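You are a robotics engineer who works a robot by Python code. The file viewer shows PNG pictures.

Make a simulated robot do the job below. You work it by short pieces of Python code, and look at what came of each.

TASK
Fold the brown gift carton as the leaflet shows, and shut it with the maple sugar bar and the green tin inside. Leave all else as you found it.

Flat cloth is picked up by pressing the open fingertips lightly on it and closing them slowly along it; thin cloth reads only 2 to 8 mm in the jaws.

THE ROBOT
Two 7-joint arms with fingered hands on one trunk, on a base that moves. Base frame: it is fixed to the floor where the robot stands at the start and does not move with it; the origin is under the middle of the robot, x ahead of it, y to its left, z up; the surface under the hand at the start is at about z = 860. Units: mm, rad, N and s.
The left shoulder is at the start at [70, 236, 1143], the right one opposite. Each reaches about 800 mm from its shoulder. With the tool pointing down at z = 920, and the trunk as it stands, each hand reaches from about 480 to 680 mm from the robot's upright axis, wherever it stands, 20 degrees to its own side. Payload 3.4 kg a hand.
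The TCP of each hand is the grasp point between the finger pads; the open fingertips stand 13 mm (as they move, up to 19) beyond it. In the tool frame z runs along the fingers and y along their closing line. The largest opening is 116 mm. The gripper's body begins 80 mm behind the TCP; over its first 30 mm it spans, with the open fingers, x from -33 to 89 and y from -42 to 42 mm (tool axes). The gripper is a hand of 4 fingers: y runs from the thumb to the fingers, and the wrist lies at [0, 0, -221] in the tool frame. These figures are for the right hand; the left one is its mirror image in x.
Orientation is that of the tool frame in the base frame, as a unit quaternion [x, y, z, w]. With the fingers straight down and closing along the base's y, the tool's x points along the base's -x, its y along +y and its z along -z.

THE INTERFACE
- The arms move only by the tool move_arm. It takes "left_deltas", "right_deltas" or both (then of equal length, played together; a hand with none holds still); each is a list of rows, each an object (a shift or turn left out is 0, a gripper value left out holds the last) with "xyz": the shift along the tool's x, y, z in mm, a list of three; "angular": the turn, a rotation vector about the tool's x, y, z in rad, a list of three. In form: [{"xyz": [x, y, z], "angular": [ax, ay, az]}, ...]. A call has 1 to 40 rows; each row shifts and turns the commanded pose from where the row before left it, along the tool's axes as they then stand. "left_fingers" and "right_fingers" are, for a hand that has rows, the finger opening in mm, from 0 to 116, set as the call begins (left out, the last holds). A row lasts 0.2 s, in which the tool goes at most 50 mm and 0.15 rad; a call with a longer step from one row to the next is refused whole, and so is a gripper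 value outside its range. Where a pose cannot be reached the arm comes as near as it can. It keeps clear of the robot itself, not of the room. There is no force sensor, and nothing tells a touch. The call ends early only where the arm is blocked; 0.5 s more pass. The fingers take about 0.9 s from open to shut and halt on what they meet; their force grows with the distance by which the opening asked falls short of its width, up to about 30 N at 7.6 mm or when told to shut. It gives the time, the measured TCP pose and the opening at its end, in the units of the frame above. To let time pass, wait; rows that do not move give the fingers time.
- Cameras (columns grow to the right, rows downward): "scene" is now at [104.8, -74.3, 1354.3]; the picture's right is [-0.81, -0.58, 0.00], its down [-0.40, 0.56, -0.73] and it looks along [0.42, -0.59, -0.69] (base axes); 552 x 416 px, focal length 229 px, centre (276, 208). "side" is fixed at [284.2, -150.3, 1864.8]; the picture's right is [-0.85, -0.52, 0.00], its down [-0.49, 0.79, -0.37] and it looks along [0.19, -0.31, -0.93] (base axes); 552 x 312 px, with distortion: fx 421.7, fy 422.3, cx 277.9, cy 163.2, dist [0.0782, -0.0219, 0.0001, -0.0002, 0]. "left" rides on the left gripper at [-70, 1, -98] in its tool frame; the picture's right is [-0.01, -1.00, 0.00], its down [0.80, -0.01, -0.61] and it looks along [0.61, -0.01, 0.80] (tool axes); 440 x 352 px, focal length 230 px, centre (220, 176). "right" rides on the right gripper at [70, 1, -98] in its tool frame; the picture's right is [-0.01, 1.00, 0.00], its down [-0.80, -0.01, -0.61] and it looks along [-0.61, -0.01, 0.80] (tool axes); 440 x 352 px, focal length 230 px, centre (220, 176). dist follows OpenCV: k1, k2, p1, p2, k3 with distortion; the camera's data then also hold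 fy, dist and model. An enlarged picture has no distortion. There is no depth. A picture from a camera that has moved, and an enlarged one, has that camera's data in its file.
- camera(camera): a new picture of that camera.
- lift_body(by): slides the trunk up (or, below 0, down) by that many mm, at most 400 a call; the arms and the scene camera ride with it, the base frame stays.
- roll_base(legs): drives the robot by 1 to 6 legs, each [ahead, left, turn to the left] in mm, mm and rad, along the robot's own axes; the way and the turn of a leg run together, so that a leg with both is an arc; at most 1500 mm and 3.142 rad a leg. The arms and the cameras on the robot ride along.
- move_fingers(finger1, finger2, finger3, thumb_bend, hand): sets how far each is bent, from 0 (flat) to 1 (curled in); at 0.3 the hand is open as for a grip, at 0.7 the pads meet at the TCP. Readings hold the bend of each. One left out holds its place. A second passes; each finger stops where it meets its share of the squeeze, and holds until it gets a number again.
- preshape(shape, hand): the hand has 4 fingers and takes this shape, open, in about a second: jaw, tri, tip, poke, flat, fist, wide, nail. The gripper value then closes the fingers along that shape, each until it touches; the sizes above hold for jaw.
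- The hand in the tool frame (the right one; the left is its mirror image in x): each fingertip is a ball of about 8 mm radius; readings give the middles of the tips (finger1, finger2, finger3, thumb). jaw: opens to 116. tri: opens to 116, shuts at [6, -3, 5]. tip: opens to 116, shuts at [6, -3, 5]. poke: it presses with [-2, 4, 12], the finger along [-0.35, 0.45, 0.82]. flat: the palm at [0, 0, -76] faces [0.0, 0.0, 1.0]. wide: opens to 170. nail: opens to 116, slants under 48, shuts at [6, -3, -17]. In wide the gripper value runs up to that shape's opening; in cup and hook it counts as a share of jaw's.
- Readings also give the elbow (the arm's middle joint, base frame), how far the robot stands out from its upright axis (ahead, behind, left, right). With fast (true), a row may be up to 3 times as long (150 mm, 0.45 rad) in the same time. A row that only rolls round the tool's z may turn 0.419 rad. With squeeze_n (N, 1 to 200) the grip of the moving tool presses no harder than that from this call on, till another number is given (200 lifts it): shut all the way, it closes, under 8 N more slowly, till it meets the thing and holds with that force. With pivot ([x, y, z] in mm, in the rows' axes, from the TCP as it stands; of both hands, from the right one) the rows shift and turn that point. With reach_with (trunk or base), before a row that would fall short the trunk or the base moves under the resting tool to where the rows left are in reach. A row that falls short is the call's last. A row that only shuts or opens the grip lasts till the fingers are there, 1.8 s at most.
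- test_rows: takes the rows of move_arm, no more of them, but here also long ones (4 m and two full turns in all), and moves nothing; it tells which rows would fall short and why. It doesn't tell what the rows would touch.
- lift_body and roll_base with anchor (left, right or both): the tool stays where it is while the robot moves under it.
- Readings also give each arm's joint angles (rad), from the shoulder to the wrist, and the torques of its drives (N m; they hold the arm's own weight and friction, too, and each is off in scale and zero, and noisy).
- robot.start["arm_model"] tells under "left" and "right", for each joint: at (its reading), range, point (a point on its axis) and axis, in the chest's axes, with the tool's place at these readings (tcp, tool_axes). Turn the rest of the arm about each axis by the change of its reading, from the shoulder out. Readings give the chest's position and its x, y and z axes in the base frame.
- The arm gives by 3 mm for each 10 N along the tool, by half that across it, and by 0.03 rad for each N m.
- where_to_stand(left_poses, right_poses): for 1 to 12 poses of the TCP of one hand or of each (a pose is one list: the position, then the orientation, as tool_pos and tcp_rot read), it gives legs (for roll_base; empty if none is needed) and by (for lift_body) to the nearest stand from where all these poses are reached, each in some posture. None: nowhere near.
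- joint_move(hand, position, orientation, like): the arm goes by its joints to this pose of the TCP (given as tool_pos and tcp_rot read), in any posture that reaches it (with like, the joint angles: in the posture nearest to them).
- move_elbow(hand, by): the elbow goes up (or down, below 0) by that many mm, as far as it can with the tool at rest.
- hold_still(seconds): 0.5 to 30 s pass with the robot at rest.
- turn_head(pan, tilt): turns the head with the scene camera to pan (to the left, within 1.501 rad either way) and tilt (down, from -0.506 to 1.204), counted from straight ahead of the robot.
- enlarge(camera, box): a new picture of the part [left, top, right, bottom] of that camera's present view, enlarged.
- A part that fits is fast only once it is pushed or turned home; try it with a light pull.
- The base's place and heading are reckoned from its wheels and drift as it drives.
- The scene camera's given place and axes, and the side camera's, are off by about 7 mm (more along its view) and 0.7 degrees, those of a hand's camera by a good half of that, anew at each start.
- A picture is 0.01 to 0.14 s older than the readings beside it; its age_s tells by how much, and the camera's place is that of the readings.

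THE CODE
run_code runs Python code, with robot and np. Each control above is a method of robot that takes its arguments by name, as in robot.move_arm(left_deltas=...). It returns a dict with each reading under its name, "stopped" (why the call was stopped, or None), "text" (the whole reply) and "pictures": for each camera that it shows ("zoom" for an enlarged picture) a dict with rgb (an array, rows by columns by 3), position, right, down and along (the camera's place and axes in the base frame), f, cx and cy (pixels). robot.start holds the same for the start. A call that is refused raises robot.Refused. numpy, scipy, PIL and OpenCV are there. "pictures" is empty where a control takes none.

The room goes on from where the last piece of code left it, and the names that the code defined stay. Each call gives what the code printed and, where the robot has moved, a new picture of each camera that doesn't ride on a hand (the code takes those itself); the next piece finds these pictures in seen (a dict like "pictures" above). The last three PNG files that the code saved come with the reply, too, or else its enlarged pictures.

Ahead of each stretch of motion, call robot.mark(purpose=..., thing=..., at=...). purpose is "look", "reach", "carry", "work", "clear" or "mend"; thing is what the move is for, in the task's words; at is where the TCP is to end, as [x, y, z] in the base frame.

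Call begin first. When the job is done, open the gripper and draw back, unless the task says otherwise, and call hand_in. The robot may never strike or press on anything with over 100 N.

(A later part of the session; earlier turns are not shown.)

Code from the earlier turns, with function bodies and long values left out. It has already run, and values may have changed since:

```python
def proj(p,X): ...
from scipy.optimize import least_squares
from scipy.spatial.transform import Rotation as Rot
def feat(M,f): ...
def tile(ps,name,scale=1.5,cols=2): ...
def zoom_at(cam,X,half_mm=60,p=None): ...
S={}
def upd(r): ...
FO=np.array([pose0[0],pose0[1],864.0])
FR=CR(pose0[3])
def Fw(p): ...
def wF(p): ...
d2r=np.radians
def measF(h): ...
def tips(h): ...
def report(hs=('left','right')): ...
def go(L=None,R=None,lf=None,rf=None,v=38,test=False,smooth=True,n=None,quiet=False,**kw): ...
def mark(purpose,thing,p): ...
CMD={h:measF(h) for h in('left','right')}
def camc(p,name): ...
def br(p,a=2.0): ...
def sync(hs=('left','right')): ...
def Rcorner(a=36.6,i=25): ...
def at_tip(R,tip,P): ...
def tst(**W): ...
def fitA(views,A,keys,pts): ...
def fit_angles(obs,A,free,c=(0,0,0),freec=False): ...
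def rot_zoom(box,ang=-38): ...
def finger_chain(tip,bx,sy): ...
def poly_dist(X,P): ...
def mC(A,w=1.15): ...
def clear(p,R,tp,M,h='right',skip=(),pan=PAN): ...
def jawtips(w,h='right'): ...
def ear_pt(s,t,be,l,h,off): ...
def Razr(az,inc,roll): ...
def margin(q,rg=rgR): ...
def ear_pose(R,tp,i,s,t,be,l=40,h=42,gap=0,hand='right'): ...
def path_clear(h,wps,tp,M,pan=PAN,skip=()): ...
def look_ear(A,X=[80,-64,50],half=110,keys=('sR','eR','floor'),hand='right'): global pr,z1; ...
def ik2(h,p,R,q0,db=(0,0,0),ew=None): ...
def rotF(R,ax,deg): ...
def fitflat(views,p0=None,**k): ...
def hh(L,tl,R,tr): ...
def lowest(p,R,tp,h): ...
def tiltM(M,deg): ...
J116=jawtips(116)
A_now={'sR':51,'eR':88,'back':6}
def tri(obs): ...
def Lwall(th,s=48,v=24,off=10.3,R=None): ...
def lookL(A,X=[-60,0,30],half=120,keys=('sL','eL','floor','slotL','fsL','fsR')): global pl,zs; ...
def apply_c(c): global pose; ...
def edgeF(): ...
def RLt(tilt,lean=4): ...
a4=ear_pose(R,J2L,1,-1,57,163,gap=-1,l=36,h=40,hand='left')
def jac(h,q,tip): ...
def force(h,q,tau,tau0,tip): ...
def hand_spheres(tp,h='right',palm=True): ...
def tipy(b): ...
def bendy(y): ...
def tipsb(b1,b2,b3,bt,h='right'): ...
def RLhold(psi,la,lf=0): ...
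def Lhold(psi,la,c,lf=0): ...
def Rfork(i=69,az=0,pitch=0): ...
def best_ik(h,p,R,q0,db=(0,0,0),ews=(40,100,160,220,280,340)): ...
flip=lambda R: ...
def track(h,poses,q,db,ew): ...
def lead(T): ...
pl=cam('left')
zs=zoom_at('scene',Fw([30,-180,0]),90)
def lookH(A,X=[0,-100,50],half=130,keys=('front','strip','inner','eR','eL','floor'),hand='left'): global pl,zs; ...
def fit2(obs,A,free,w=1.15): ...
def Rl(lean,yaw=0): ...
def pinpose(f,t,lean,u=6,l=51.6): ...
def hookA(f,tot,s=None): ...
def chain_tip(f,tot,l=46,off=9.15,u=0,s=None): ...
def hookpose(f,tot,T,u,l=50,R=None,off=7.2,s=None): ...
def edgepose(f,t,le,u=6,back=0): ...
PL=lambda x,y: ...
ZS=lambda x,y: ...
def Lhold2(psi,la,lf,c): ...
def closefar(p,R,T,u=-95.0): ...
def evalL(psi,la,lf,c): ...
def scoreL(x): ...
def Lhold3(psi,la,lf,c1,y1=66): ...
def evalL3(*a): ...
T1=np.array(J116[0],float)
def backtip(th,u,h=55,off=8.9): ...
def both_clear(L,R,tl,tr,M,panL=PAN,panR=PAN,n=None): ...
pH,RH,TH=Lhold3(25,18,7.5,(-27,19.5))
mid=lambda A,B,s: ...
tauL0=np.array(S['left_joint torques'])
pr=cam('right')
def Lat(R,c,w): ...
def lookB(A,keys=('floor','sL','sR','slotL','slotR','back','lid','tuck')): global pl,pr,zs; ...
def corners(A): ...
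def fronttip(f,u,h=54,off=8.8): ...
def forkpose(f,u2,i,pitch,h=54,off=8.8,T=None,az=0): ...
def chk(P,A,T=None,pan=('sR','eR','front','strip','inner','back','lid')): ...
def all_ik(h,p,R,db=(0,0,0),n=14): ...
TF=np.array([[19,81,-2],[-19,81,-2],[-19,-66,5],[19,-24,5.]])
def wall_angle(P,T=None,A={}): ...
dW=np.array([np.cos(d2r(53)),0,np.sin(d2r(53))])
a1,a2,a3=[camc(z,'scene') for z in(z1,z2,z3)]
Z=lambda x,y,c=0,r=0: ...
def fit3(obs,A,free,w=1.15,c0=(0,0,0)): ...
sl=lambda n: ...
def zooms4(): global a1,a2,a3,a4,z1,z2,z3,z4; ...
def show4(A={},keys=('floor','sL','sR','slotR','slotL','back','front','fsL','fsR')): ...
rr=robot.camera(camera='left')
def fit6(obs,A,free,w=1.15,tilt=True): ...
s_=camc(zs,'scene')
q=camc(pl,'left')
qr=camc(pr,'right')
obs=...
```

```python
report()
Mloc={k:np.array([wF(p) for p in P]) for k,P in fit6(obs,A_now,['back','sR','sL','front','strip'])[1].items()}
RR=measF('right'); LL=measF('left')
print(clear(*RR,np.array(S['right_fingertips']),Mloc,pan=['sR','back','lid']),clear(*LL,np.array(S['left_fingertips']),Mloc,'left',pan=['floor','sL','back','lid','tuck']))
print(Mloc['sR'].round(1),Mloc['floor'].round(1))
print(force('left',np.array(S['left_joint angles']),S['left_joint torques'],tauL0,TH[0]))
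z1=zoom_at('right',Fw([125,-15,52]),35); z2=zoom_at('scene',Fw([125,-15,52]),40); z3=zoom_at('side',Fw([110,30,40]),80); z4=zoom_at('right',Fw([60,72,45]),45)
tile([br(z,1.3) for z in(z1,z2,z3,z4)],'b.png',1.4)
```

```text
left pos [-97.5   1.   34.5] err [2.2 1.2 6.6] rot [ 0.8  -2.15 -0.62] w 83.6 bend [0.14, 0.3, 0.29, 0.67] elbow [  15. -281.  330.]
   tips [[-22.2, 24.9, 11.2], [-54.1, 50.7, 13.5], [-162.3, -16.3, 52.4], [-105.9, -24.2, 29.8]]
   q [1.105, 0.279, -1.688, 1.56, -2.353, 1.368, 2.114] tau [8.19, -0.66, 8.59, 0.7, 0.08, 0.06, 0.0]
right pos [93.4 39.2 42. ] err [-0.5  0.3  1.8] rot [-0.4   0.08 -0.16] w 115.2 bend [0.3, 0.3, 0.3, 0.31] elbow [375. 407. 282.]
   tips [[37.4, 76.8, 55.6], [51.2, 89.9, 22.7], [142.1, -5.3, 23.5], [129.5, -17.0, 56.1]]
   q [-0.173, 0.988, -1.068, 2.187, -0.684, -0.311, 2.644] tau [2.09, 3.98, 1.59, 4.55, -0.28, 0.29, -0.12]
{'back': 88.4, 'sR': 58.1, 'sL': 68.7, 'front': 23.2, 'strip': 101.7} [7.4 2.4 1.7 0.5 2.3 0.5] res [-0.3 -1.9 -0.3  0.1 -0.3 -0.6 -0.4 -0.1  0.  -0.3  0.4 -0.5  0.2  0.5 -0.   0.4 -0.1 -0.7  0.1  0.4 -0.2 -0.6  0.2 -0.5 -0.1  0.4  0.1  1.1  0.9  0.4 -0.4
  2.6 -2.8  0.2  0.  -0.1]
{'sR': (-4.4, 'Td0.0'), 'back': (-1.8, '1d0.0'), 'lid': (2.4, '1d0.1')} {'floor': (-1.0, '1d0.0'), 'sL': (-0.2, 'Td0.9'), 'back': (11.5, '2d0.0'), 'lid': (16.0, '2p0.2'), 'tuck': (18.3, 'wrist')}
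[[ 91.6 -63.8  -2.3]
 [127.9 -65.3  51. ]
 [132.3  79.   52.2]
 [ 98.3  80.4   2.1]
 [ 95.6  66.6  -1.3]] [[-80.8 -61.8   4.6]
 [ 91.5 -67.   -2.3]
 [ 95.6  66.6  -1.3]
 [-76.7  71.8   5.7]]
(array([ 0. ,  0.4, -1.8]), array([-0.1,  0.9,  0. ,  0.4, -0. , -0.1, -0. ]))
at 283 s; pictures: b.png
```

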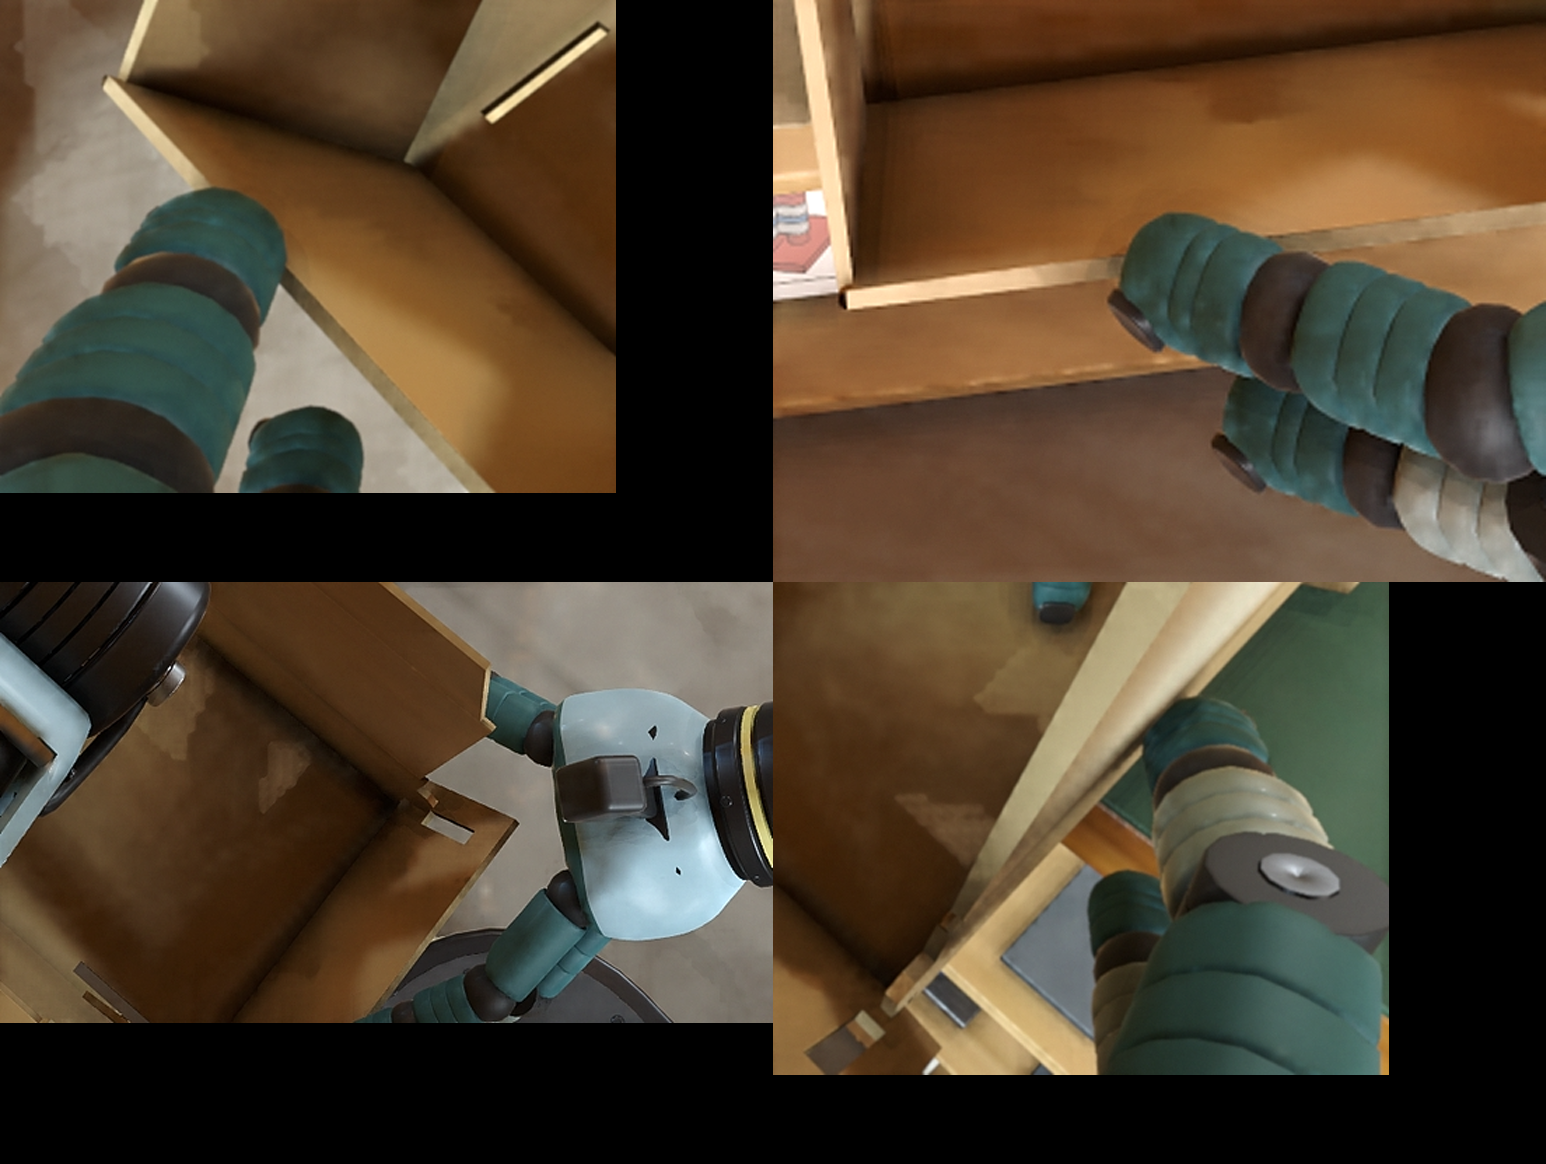

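```python
sync()
pL,RLm=CMD['left']; t1=np.array(S['left_fingertips'][0]); X1=pL+RLm@t1
Rn=rotF(RLm,[-np.sin(d2r(23)),np.cos(d2r(23)),0],4.5); WL=[at_tip(Rn,t1,X1+[-1.5,-.5,-9.5])]
pR,RRm=CMD['right']; t1r=np.array(S['right_fingertips'][0]); Y1=pR+RRm@t1r
WR=[at_tip(rotF(RRm,[0,0,1],9),t1r,Y1+[1,-1.3,0])]
print(tst(L=WL,R=WR))
mark('mend','gift carton floor: hold it flat again',WL[0][0])
r=go(L=WL,R=WR,n=4)
print(S['left_fingertips'],force('left',np.array(S['left_joint angles']),S['left_joint torques'],tauL0,TH[0]))
lookB({},keys=()); zooms4(); show4(keys=())
```

```text
every row is in reach
t 284.9 4 rows
left pos [-99.5   0.8  36.2] err [-2.4 -0.5  5.1] rot [ 0.45 -1.46 -0.16] w 68.6 bend [0.12, 0.3, 0.29, 0.76] elbow [  18. -276.  329.]
   tips [[-22.9, 25.3, 9.5], [-57.0, 49.9, 12.0], [-163.5, -15.9, 57.5], [-91.2, -15.9, 33.5]]
   q [1.108, 0.265, -1.71, 1.569, -2.4, 1.391, 2.147] tau [3.94, -2.09, 2.37, 1.18, 0.46, -0.47, 0.19]
right pos [100.2  47.   42.5] err [ 0.6 -0.1  0.5] rot [ 0.12  0.02 -0.04] w 115.2 bend [0.3, 0.3, 0.3, 0.31] elbow [356. 428. 304.]
   tips [[40.0, 77.2, 56.9], [50.6, 90.6, 23.4], [155.2, 10.8, 24.0], [144.7, -2.8, 55.6]]
   q [-0.016, 1.089, -1.168, 2.171, -0.56, -0.159, 2.576] tau [2.38, 3.73, 1.01, 5.0, -0.13, 0.88, -0.14]
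[[-19.0, 82.5, -3.5], [19.0, 66.4, 4.7], [19.0, -66.7, 3.7], [-18.9, -0.7, 0.6]] (array([  1.8,   3.1, -15.2]), array([-1. ,  2. ,  2.7, -0.6,  0.3, -0.2, -0.1]))
at 285 s; pictures: scene, side, a.png, b.png
```

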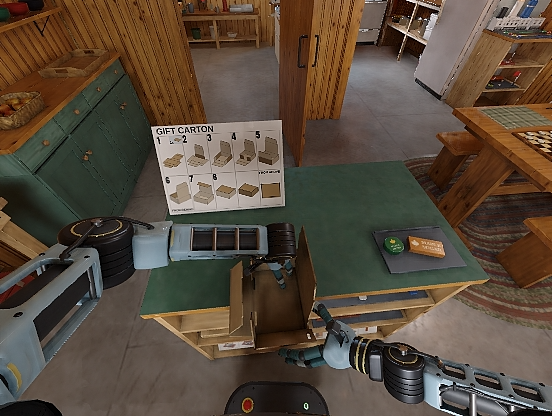

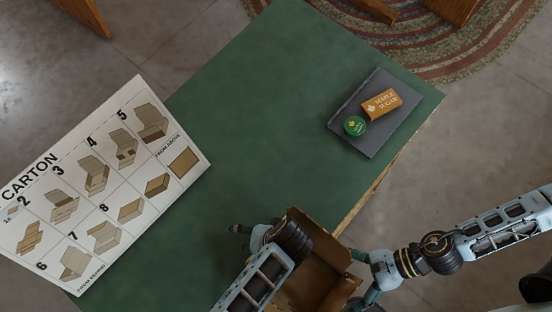

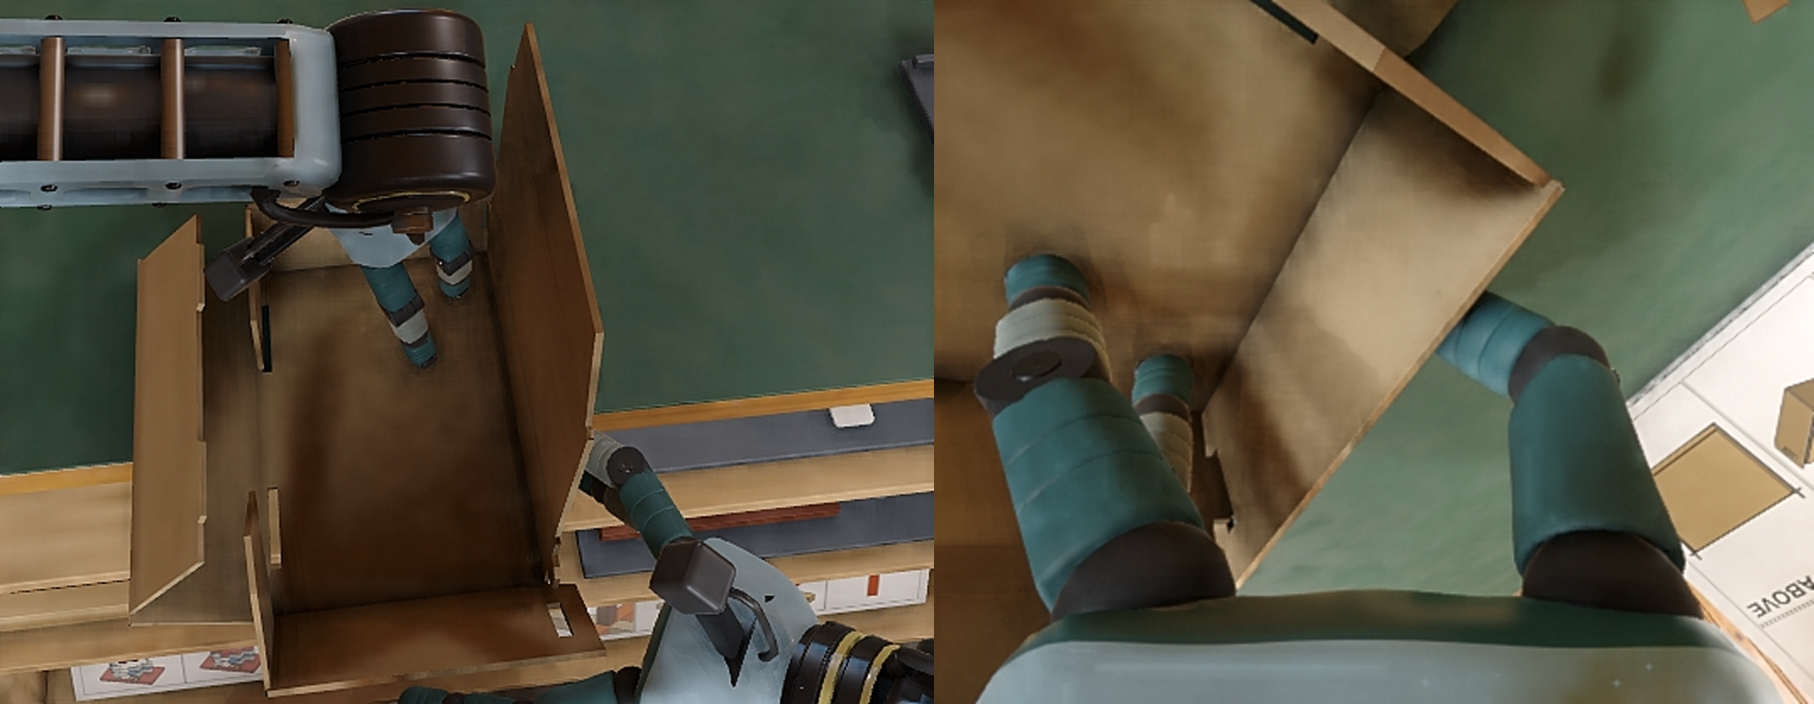

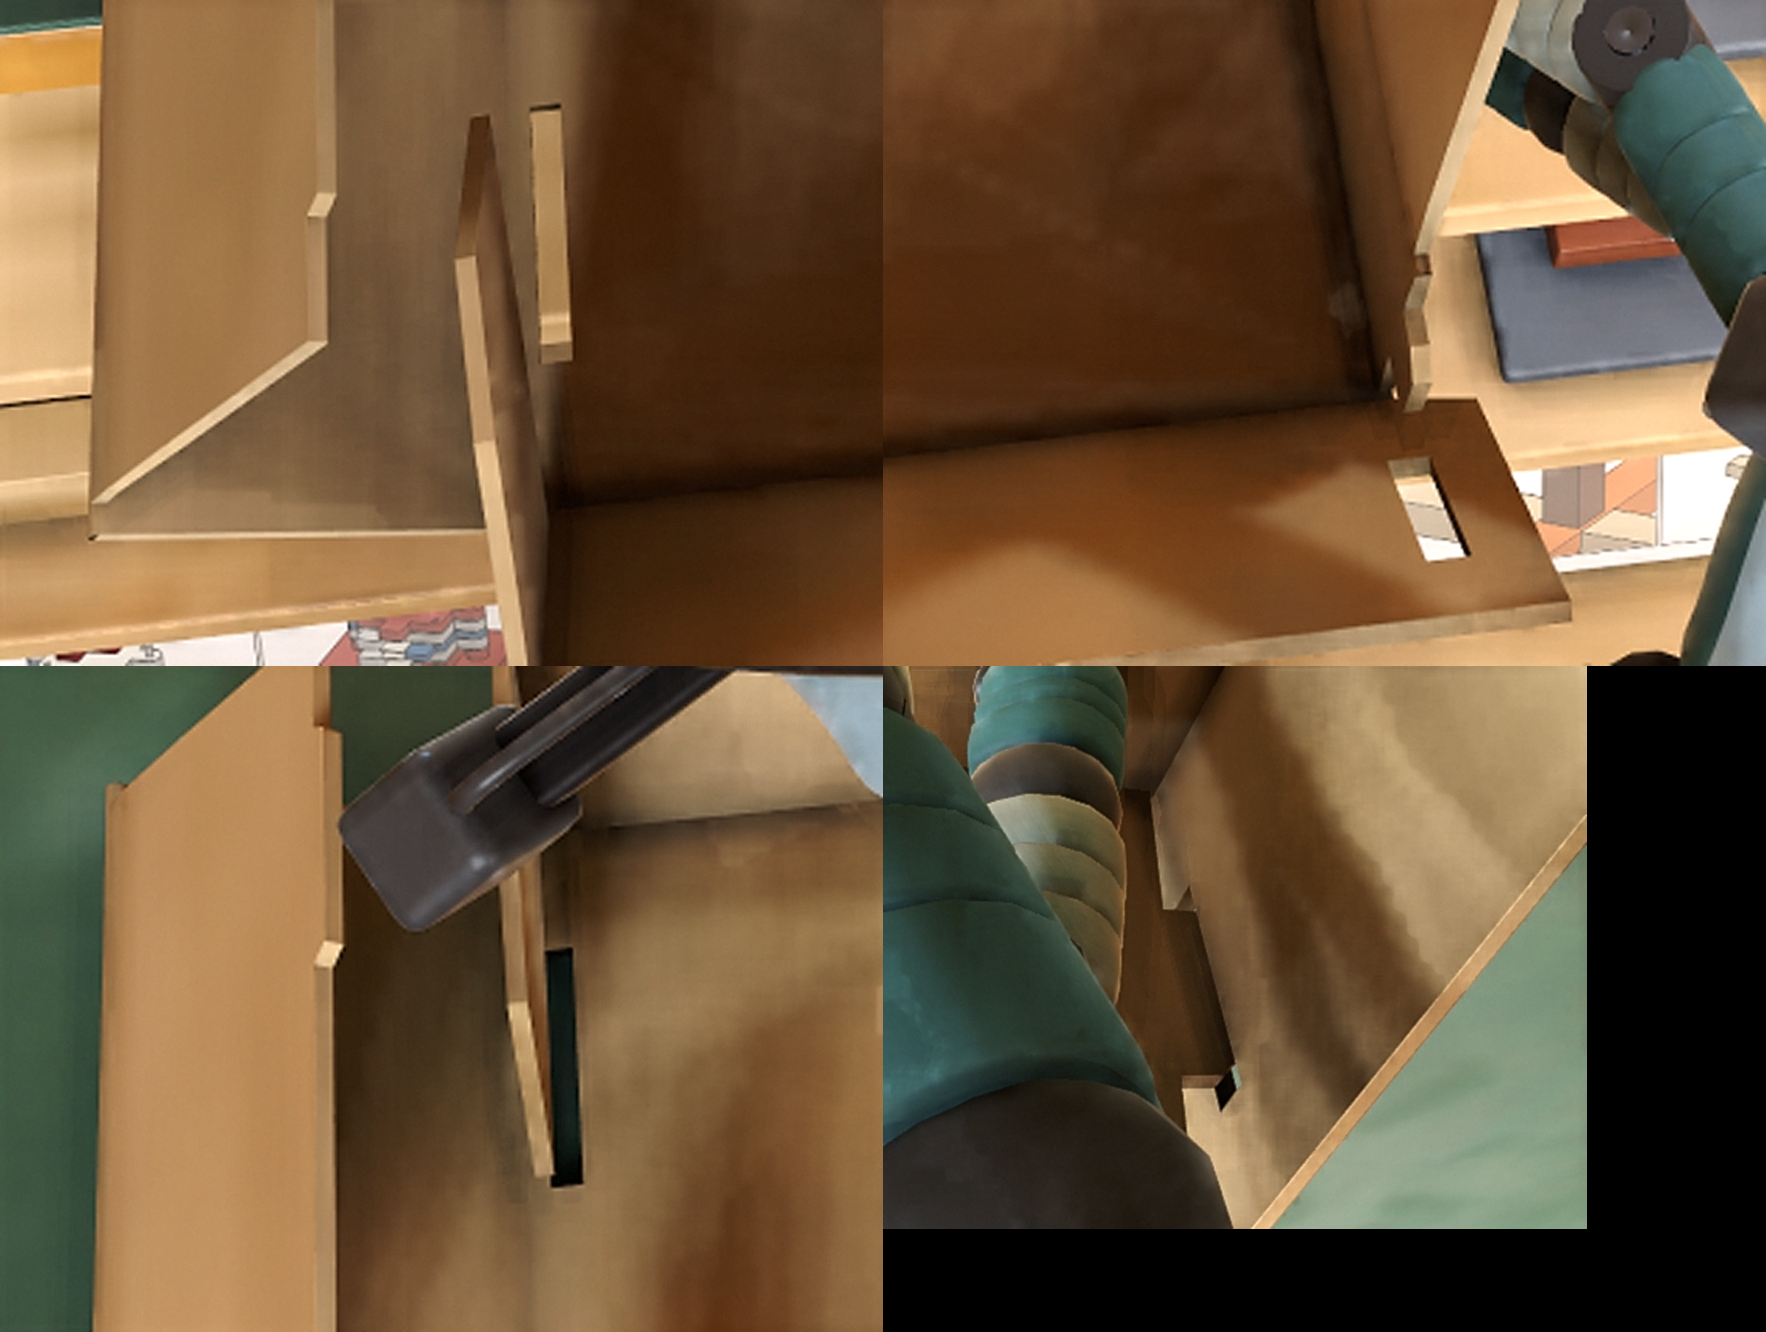

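```python
for k in range(3):
    r=upd(robot.hold_still(seconds=.5)); print(S['t'],S['left_bend'],S['left_fingertips'][0],S['left_fingertips'][3],tips('left')[[0,3]].round(1).tolist(),S['left_joint torques'])
lookB({},keys=()); zooms4(); show4(keys=())
```

```text
285.6 [0.12, 0.3, 0.29, 0.7] [-19.4, 81.7, -2.9] [-18.7, -8.1, 4.7] [[-23.2, 23.1, 8.3], [-98.4, -20.9, 31.3]] [4.19, -1.47, 3.18, 0.7, 0.4, -0.52, 0.1]
286.1 [0.12, 0.3, 0.29, 0.73] [-19.4, 81.7, -2.9] [-18.1, -5.9, 3.9] [[-23.5, 23.1, 8.1], [-96.8, -19.5, 31.3]] [3.93, -1.48, 2.95, 0.79, 0.46, -0.52, 0.17]
286.6 [0.12, 0.3, 0.29, 0.73] [-19.4, 81.7, -2.9] [-18.1, -5.9, 3.9] [[-23.6, 23.0, 8.1], [-96.9, -19.5, 31.3]] [3.79, -1.29, 2.96, 0.92, 0.49, -0.51, 0.09]
at 287 s; pictures: scene, side, a.png, b.png
```

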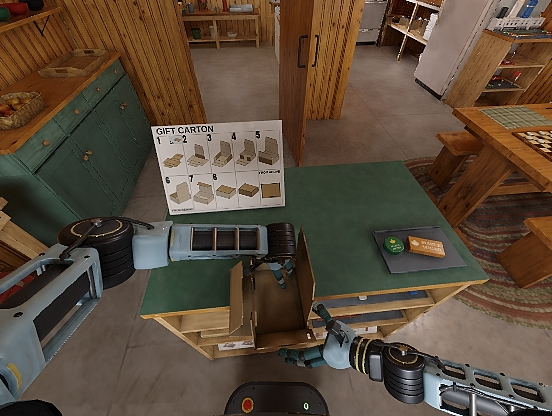

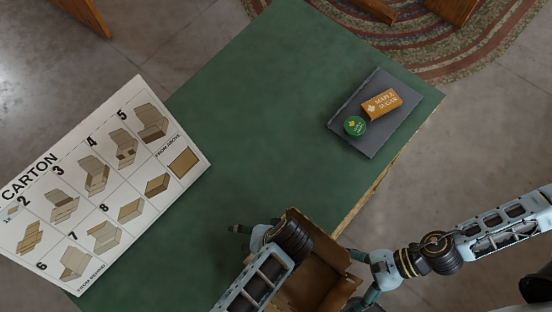

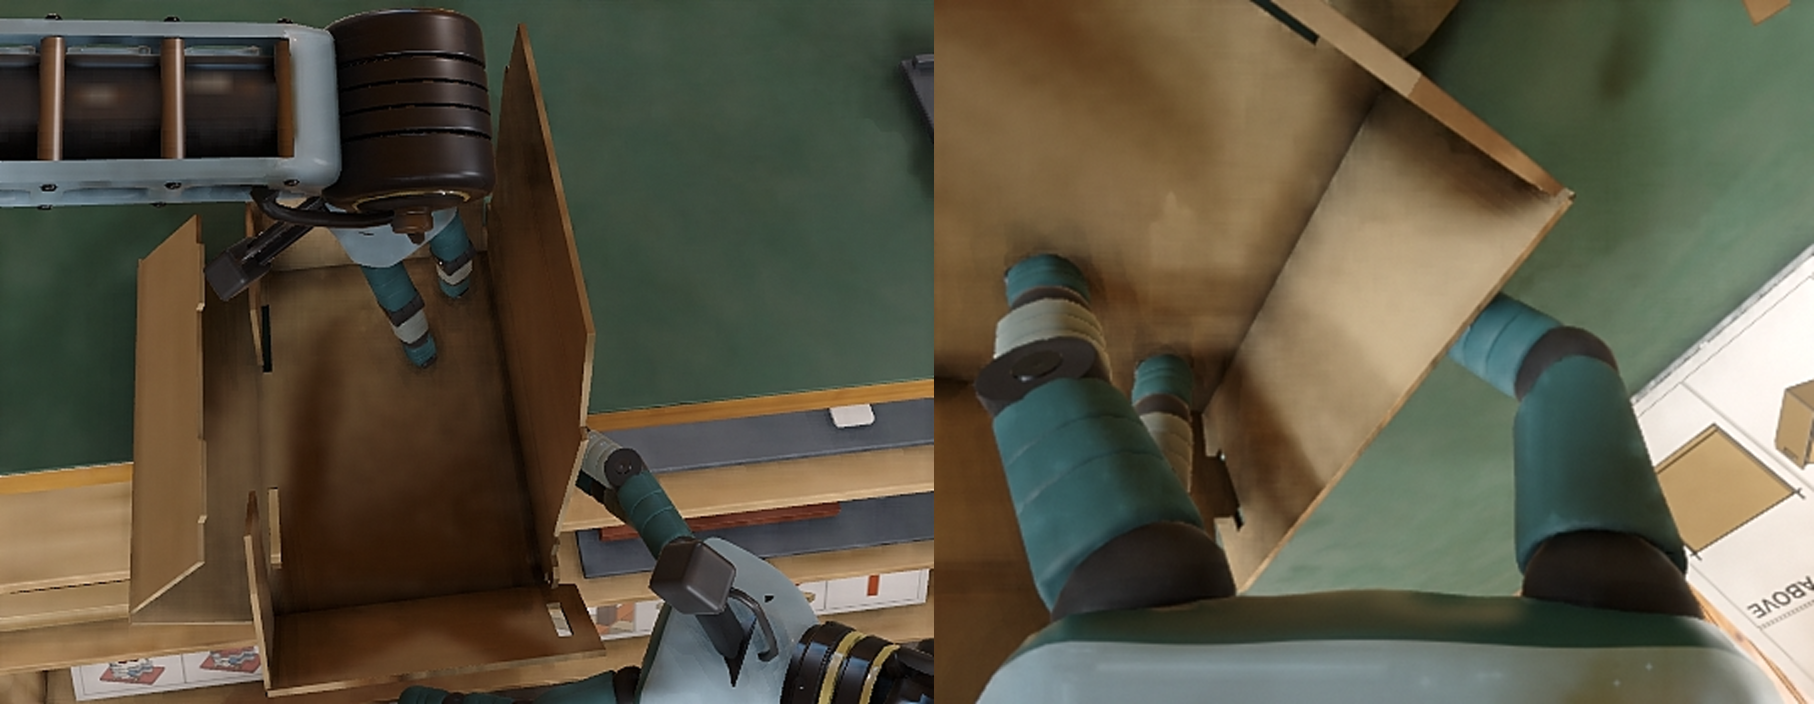

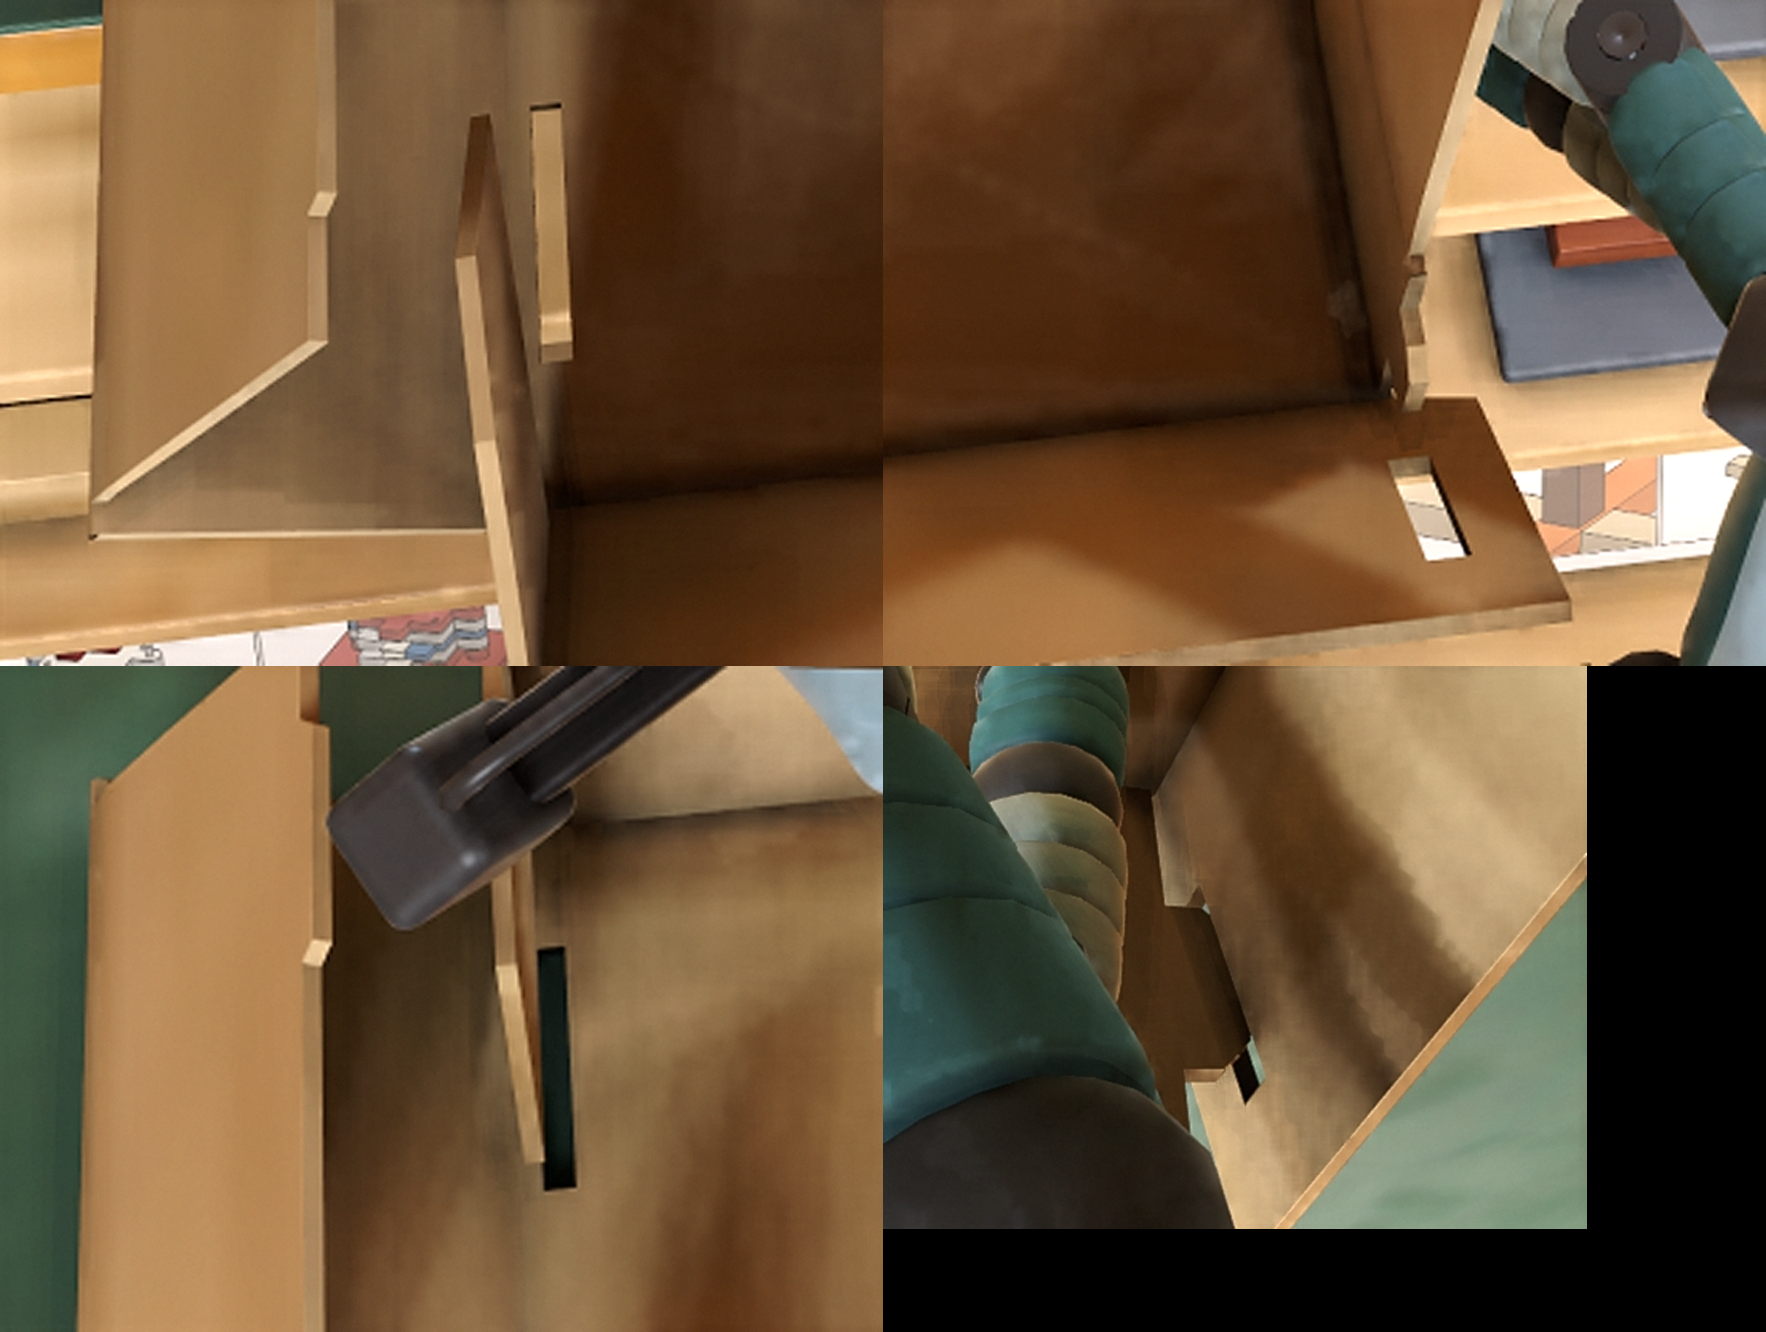

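```python
s_=camc(zs,'scene'); k_=zs['rgb'].shape[1]/934; q=camc(pl,'left'); qr=camc(pr,'right')
obs=[(a1,sl('R'),Z(552,232)),(a3,sl('L'),Z(557,1068,0,1)),(a1,('front',2),Z(92,537)),(a3,('front',1),Z(96,781,0,1)),(a2,'slotR',Z(1431,508,1)),(a2,('sR',2),Z(1570,610,1)),(a2,('back',6),Z(1416,260,1)),
     (s_,('tuck',2),ZS(591,333)),(s_,('tuck',1),ZS(522,25)),(s_,('lid',2),ZS(585,430)),(a4,('floor',3),Z(1154,793,1,1)),(q,('sL',1),PL(1571,195)),(a1,('inner',10),Z(318,343)),(a3,('inner',4),Z(320,955,0,1))]
x,Mx=fit6(obs[:-1],A_now,['back','sR','sL','front','strip'])
x,Mx=fit6(obs[:-1],A_now,['back','sR','sL','front','strip'],tilt=False)
```

```text
{'back': 90.0, 'sR': 50.1, 'sL': 75.4, 'front': 23.2, 'strip': 102.3} [7.5 3.  2.  1.2 0.  0.8] res [ 0.1 -1.8  0.2  0.2  0.1 -0.6 -0.2  0.2 -0.  -0.3  0.2  0.1  0.5  0.3  0.  -0.1 -0.2 -1.7 -0.   2.8 -0.9 -0.7  0.4 -0.5 -0.   0.1]
{'back': 91.0, 'sR': 50.1, 'sL': 76.1, 'front': 22.2, 'strip': 102.2} [7.3 2.6 1.8 0.  0.  0. ] res [-0.1 -2.  -0.3 -0.  -0.1 -0.6 -0.9  0.1  0.3 -0.3  1.   0.1  0.3  0.4  0.2  0.2 -0.3 -0.8  0.1  3.  -0.4 -2.8 -0.1  0.1  0.  -0.1]
at 287 s; pictures: none, as the robot has not moved
```

```python
apply_c((7.3,2.6,1.8)); A_now.update(back=90,sR=50,sL=77,front=24,strip=101.5); print(edgeF()); report()
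LL=measF('left'); tL=np.array(S['left_fingertips']); qR=np.array(S['right_joint angles'])
KEY=[(24,132,56,18,14),(24,120,56,18,14),(24,108,56,18,12),(33,101,57,16,9.5),(45,96,59,13,8.8),(55,95,61,10,8.8),(70,95,66,7,8.8),(82,95,69,5,8.8),(90,95,70,4,8.8)]
def wall_angle(P,T=None):
    T=TF if T is None else T
    for t in np.arange(90,49,-1.):
        if clear(*P,T,mC({**A_now,'sR':t}),pan=['sR'],skip=('1','T','3'))['sR'][0]<=-.4: return t
    return 50
for f,u2,i,pt,off in KEY:
    P=forkpose(f,u2,i,pt,h=55,off=off); t=wall_angle(P); print(f,u2,'wall',t,end=' '); chk(P,{'front':f,'sR':t})
P0=forkpose(24,132,56,18,h=55,off=14); PH=(P0[0]+dW*45+[0,0,3],P0[1])
p,R_=CMD['right']
WR=[(p+[8,11,6],R_),(p+[48,12,42],mid(R_,PH[1],.2)),(p+[78,-45,52],mid(R_,PH[1],.6)),PH]
print(path_clear('right',WR,J116,mC(A_now)))
print(tst(R=WR+[forkpose(f,u2,i,pt,h=55,off=off) for f,u2,i,pt,off in KEY]))
for s in(0,.25,.5,.75,1): chk((P0[0]*(1-s)+PH[0]*s,P0[1]),{})
```

```text
(np.float64(9.590794763681965), np.float64(0.003735215432472327))
left pos [-106.6   -6.6   35.2] err [-2.3 -2.1  4.1] rot [ 0.5  -1.44 -0.16] w 72.3 bend [0.12, 0.3, 0.29, 0.73] elbow [  20. -278.  329.]
   tips [[-31.5, 19.5, 8.1], [-65.7, 43.7, 11.0], [-170.0, -25.3, 56.5], [-103.4, -25.4, 31.3]]
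   q [1.108, 0.265, -1.709, 1.567, -2.4, 1.391, 2.147] tau [3.79, -1.29, 2.96, 0.92, 0.49, -0.51, 0.09]
right pos [91.4 47.1 42.3] err [ 0.6 -0.3  0.3] rot [0.05 0.05 0.14] w 115.1 bend [0.3, 0.3, 0.3, 0.31] elbow [335. 437. 304.]
   tips [[29.5, 74.4, 55.6], [40.3, 89.0, 23.1], [147.6, 12.8, 23.8], [137.6, -1.1, 55.4]]
   q [-0.016, 1.087, -1.169, 2.171, -0.562, -0.159, 2.574] tau [1.92, 3.89, 0.94, 4.9, -0.12, 0.8, -0.07]
24 132 wall 50 {'sR': (8.3, '2d0.0'), 'eR': (7.8, '1d0.9'), 'front': (6.9, 'Td0.0'), 'strip': (11.0, 'Td0.1'), 'inner': (15.1, 'Td0.1')} hh 122.0 [[100.0, -25.0, 49.0], [132.0, -18.0, 28.0], [128.0, -156.0, -22.0], [97.0, -123.0, 11.0]]
24 120 wall 50.0 {'sR': (-0.9, '2d0.0'), 'eR': (2.6, '1p0.2'), 'front': (2.4, 'Td0.3'), 'strip': (3.9, 'Td0.3'), 'inner': (9.4, 'Td0.3')} hh 110.4 [[88.0, -25.0, 49.0], [120.0, -18.0, 28.0], [116.0, -156.0, -22.0], [85.0, -123.0, 11.0]]
24 108 wall 67.0 {'sR': (-0.6, '2d0.0'), 'eR': (4.2, '1p0.2'), 'front': (0.2, 'Td0.3'), 'strip': (0.2, 'Td0.3'), 'inner': (6.3, 'Td0.3')} hh 98.7 [[76.0, -24.0, 51.0], [108.0, -17.0, 30.0], [104.0, -155.0, -21.0], [73.0, -122.0, 13.0]]
33 101 wall 81.0 {'sR': (-0.4, '2d0.0'), 'eR': (14.3, '1p0.2'), 'front': (-0.9, 'Td0.3'), 'strip': (-0.9, 'Td0.3'), 'inner': (5.2, 'Td0.3')} hh 90.2 [[69.0, -19.0, 58.0], [101.0, -13.0, 38.0], [97.0, -153.0, -8.0], [65.0, -118.0, 23.0]]
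45 96 wall 88.0 {'sR': (-0.9, '2d0.0'), 'front': (-0.3, 'Td0.0'), 'strip': (0.2, 'Td0.3'), 'inner': (5.2, '1p0.2')} hh 83.1 [[63.0, -11.0, 63.0], [96.0, -7.0, 44.0], [92.0, -149.0, 5.0], [60.0, -112.0, 34.0]]
55 95 wall 90.0 {'sR': (-0.4, '2d0.0'), 'front': (-0.3, 'Td0.0'), 'strip': (1.2, 'Td0.1'), 'inner': (6.7, 'Td0.1')} hh 75.8 [[62.0, -3.0, 65.0], [95.0, -0.0, 47.0], [92.0, -144.0, 16.0], [58.0, -106.0, 41.0]]
70 95 wall 90.0 {'sR': (-0.4, '2d0.0'), 'eR': (19.9, 'Td0.0'), 'front': (-0.3, 'Td0.0'), 'strip': (2.3, 'Td0.1'), 'inner': (7.8, 'Td0.1')} hh 64.2 [[60.0, 9.0, 69.0], [95.0, 11.0, 54.0], [92.0, -134.0, 29.0], [57.0, -94.0, 50.0]]
82 95 wall 90.0 {'sR': (-0.4, '2d0.0'), 'eR': (9.2, 'Td0.0'), 'front': (-0.3, 'Td0.0'), 'strip': (3.3, 'Td0.1'), 'inner': (7.9, 'Td0.0')} hh 58.5 [[60.0, 21.0, 70.0], [95.0, 22.0, 56.0], [92.0, -124.0, 37.0], [57.0, -83.0, 54.0]]
90 95 wall 90.0 {'sR': (-0.4, '2d0.0'), 'eR': (1.6, 'Td0.0'), 'front': (-0.3, 'Td0.0'), 'strip': (3.9, 'Td0.0'), 'inner': (7.9, 'Td0.0')} hh 50.5 [[59.0, 29.0, 70.0], [95.0, 29.0, 57.0], [93.0, -117.0, 40.0], [57.0, -76.0, 56.0]]
[('back', 9.3, '1d0.0'), ('lid', 14.1, '1d0.0'), ('lid', 20.4, '1d0.0'), ('lid', 23.8, '1d0.0'), ('sR', 25.7, '2d0.0'), ('sR', 30.8, '2d0.0'), ('sR', 38.1, '2d0.0'), ('sR', 37.4, '2d0.0'), ('sR', 30.2, '2d0.0'), ('sR', 23.0, '2d0.0'), ('sR', 18.1, '1d0.0')]
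right hand would fall short: row 5 (row 5: joint 4 at its end (1 is at the shoulder); short by 8.0 mm and 0.052 rad; another posture of the arm reaches the last pose; with reach_with the robot looks for a place from which the rows are in reach)
{'sR': (8.3, '2d0.0'), 'eR': (7.8, '1d0.9'), 'front': (6.9, 'Td0.0'), 'strip': (11.0, 'Td0.1'), 'inner': (15.1, 'Td0.1')} hh 122.0 [[100.0, -25.0, 49.0], [132.0, -18.0, 28.0], [128.0, -156.0, -22.0], [97.0, -123.0, 11.0]]
{'sR': (7.2, '2d0.0'), 'eR': (15.9, '1d0.7'), 'front': (6.4, 'Td0.0'), 'strip': (11.2, 'Td0.0'), 'inner': (13.2, 'Td0.0')} hh 128.6 [[107.0, -25.0, 58.0], [139.0, -18.0, 38.0], [135.0, -156.0, -13.0], [103.0, -123.0, 20.0]]
{'sR': (8.8, '2d0.0'), 'eR': (24.2, '1d0.6'), 'front': (12.6, 'Td0.0'), 'strip': (16.6, 'Td0.0'), 'inner': (16.6, 'Td0.0')} hh 135.5 [[114.0, -25.0, 68.0], [146.0, -18.0, 48.0], [142.0, -156.0, -3.0], [110.0, -123.0, 30.0]]
{'sR': (16.4, '2d0.0'), 'front': (21.8, 'Td0.0'), 'strip': (24.2, 'Td0.0'), 'inner': (23.9, 'Td0.0')} hh 138.1 [[121.0, -25.0, 78.0], [152.0, -18.0, 58.0], [148.0, -156.0, 7.0], [117.0, -123.0, 40.0]]
{} hh 141.5 [[128.0, -25.0, 88.0], [159.0, -18.0, 67.0], [155.0, -156.0, 16.0], [124.0, -123.0, 50.0]]
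at 287 s; pictures: scene, side
```

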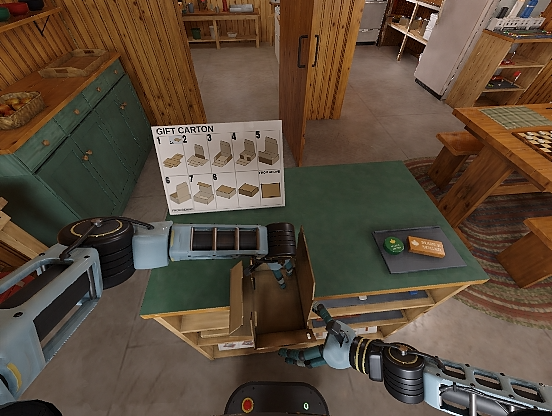

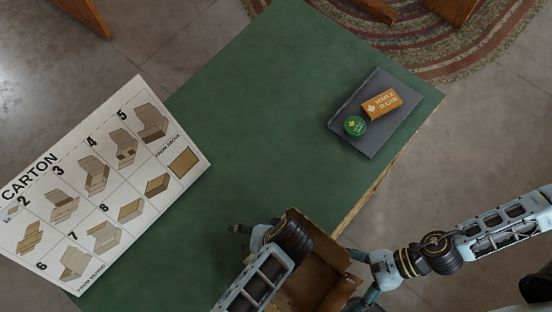

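```python
WR=[at_tip(Rcorner(48,30),T1,[38,86,59]),at_tip(Rcorner(28,33),T1,[82,98,70]),at_tip(Rfork(42,10,8),T1,[124,72,90]),PH]
print(path_clear('right',WR,J116,mC(A_now)))
print(tst(R=WR+[forkpose(f,u2,i,pt,h=55,off=off) for f,u2,i,pt,off in KEY]))
```

```text
[('sR', 1.6, 'Td0.0'), ('sR', 2.7, 'Td0.0'), ('sR', 6.4, 'Td0.0'), ('sR', 11.3, 'Td0.0'), ('sR', 15.6, 'Td0.0'), ('sR', 17.2, '2d0.0'), ('sR', 10.1, '2d0.0'), ('sR', 10.4, '2d0.0'), ('sR', 17.2, '2d0.0'), ('sR', 20.3, 'Td0.0'), ('sR', 22.0, '2d0.0'), ('sR', 20.5, '2d0.0'), ('sR', 18.1, '1d0.0')]
right hand would fall short: row 15 (row 15: the arm would meet the robot's body; short by 16.0 mm and 0.035 rad; another posture of the arm reaches the last pose; with reach_with the robot looks for a place from which the rows are in reach)
at 287 s; pictures: scene, side
```

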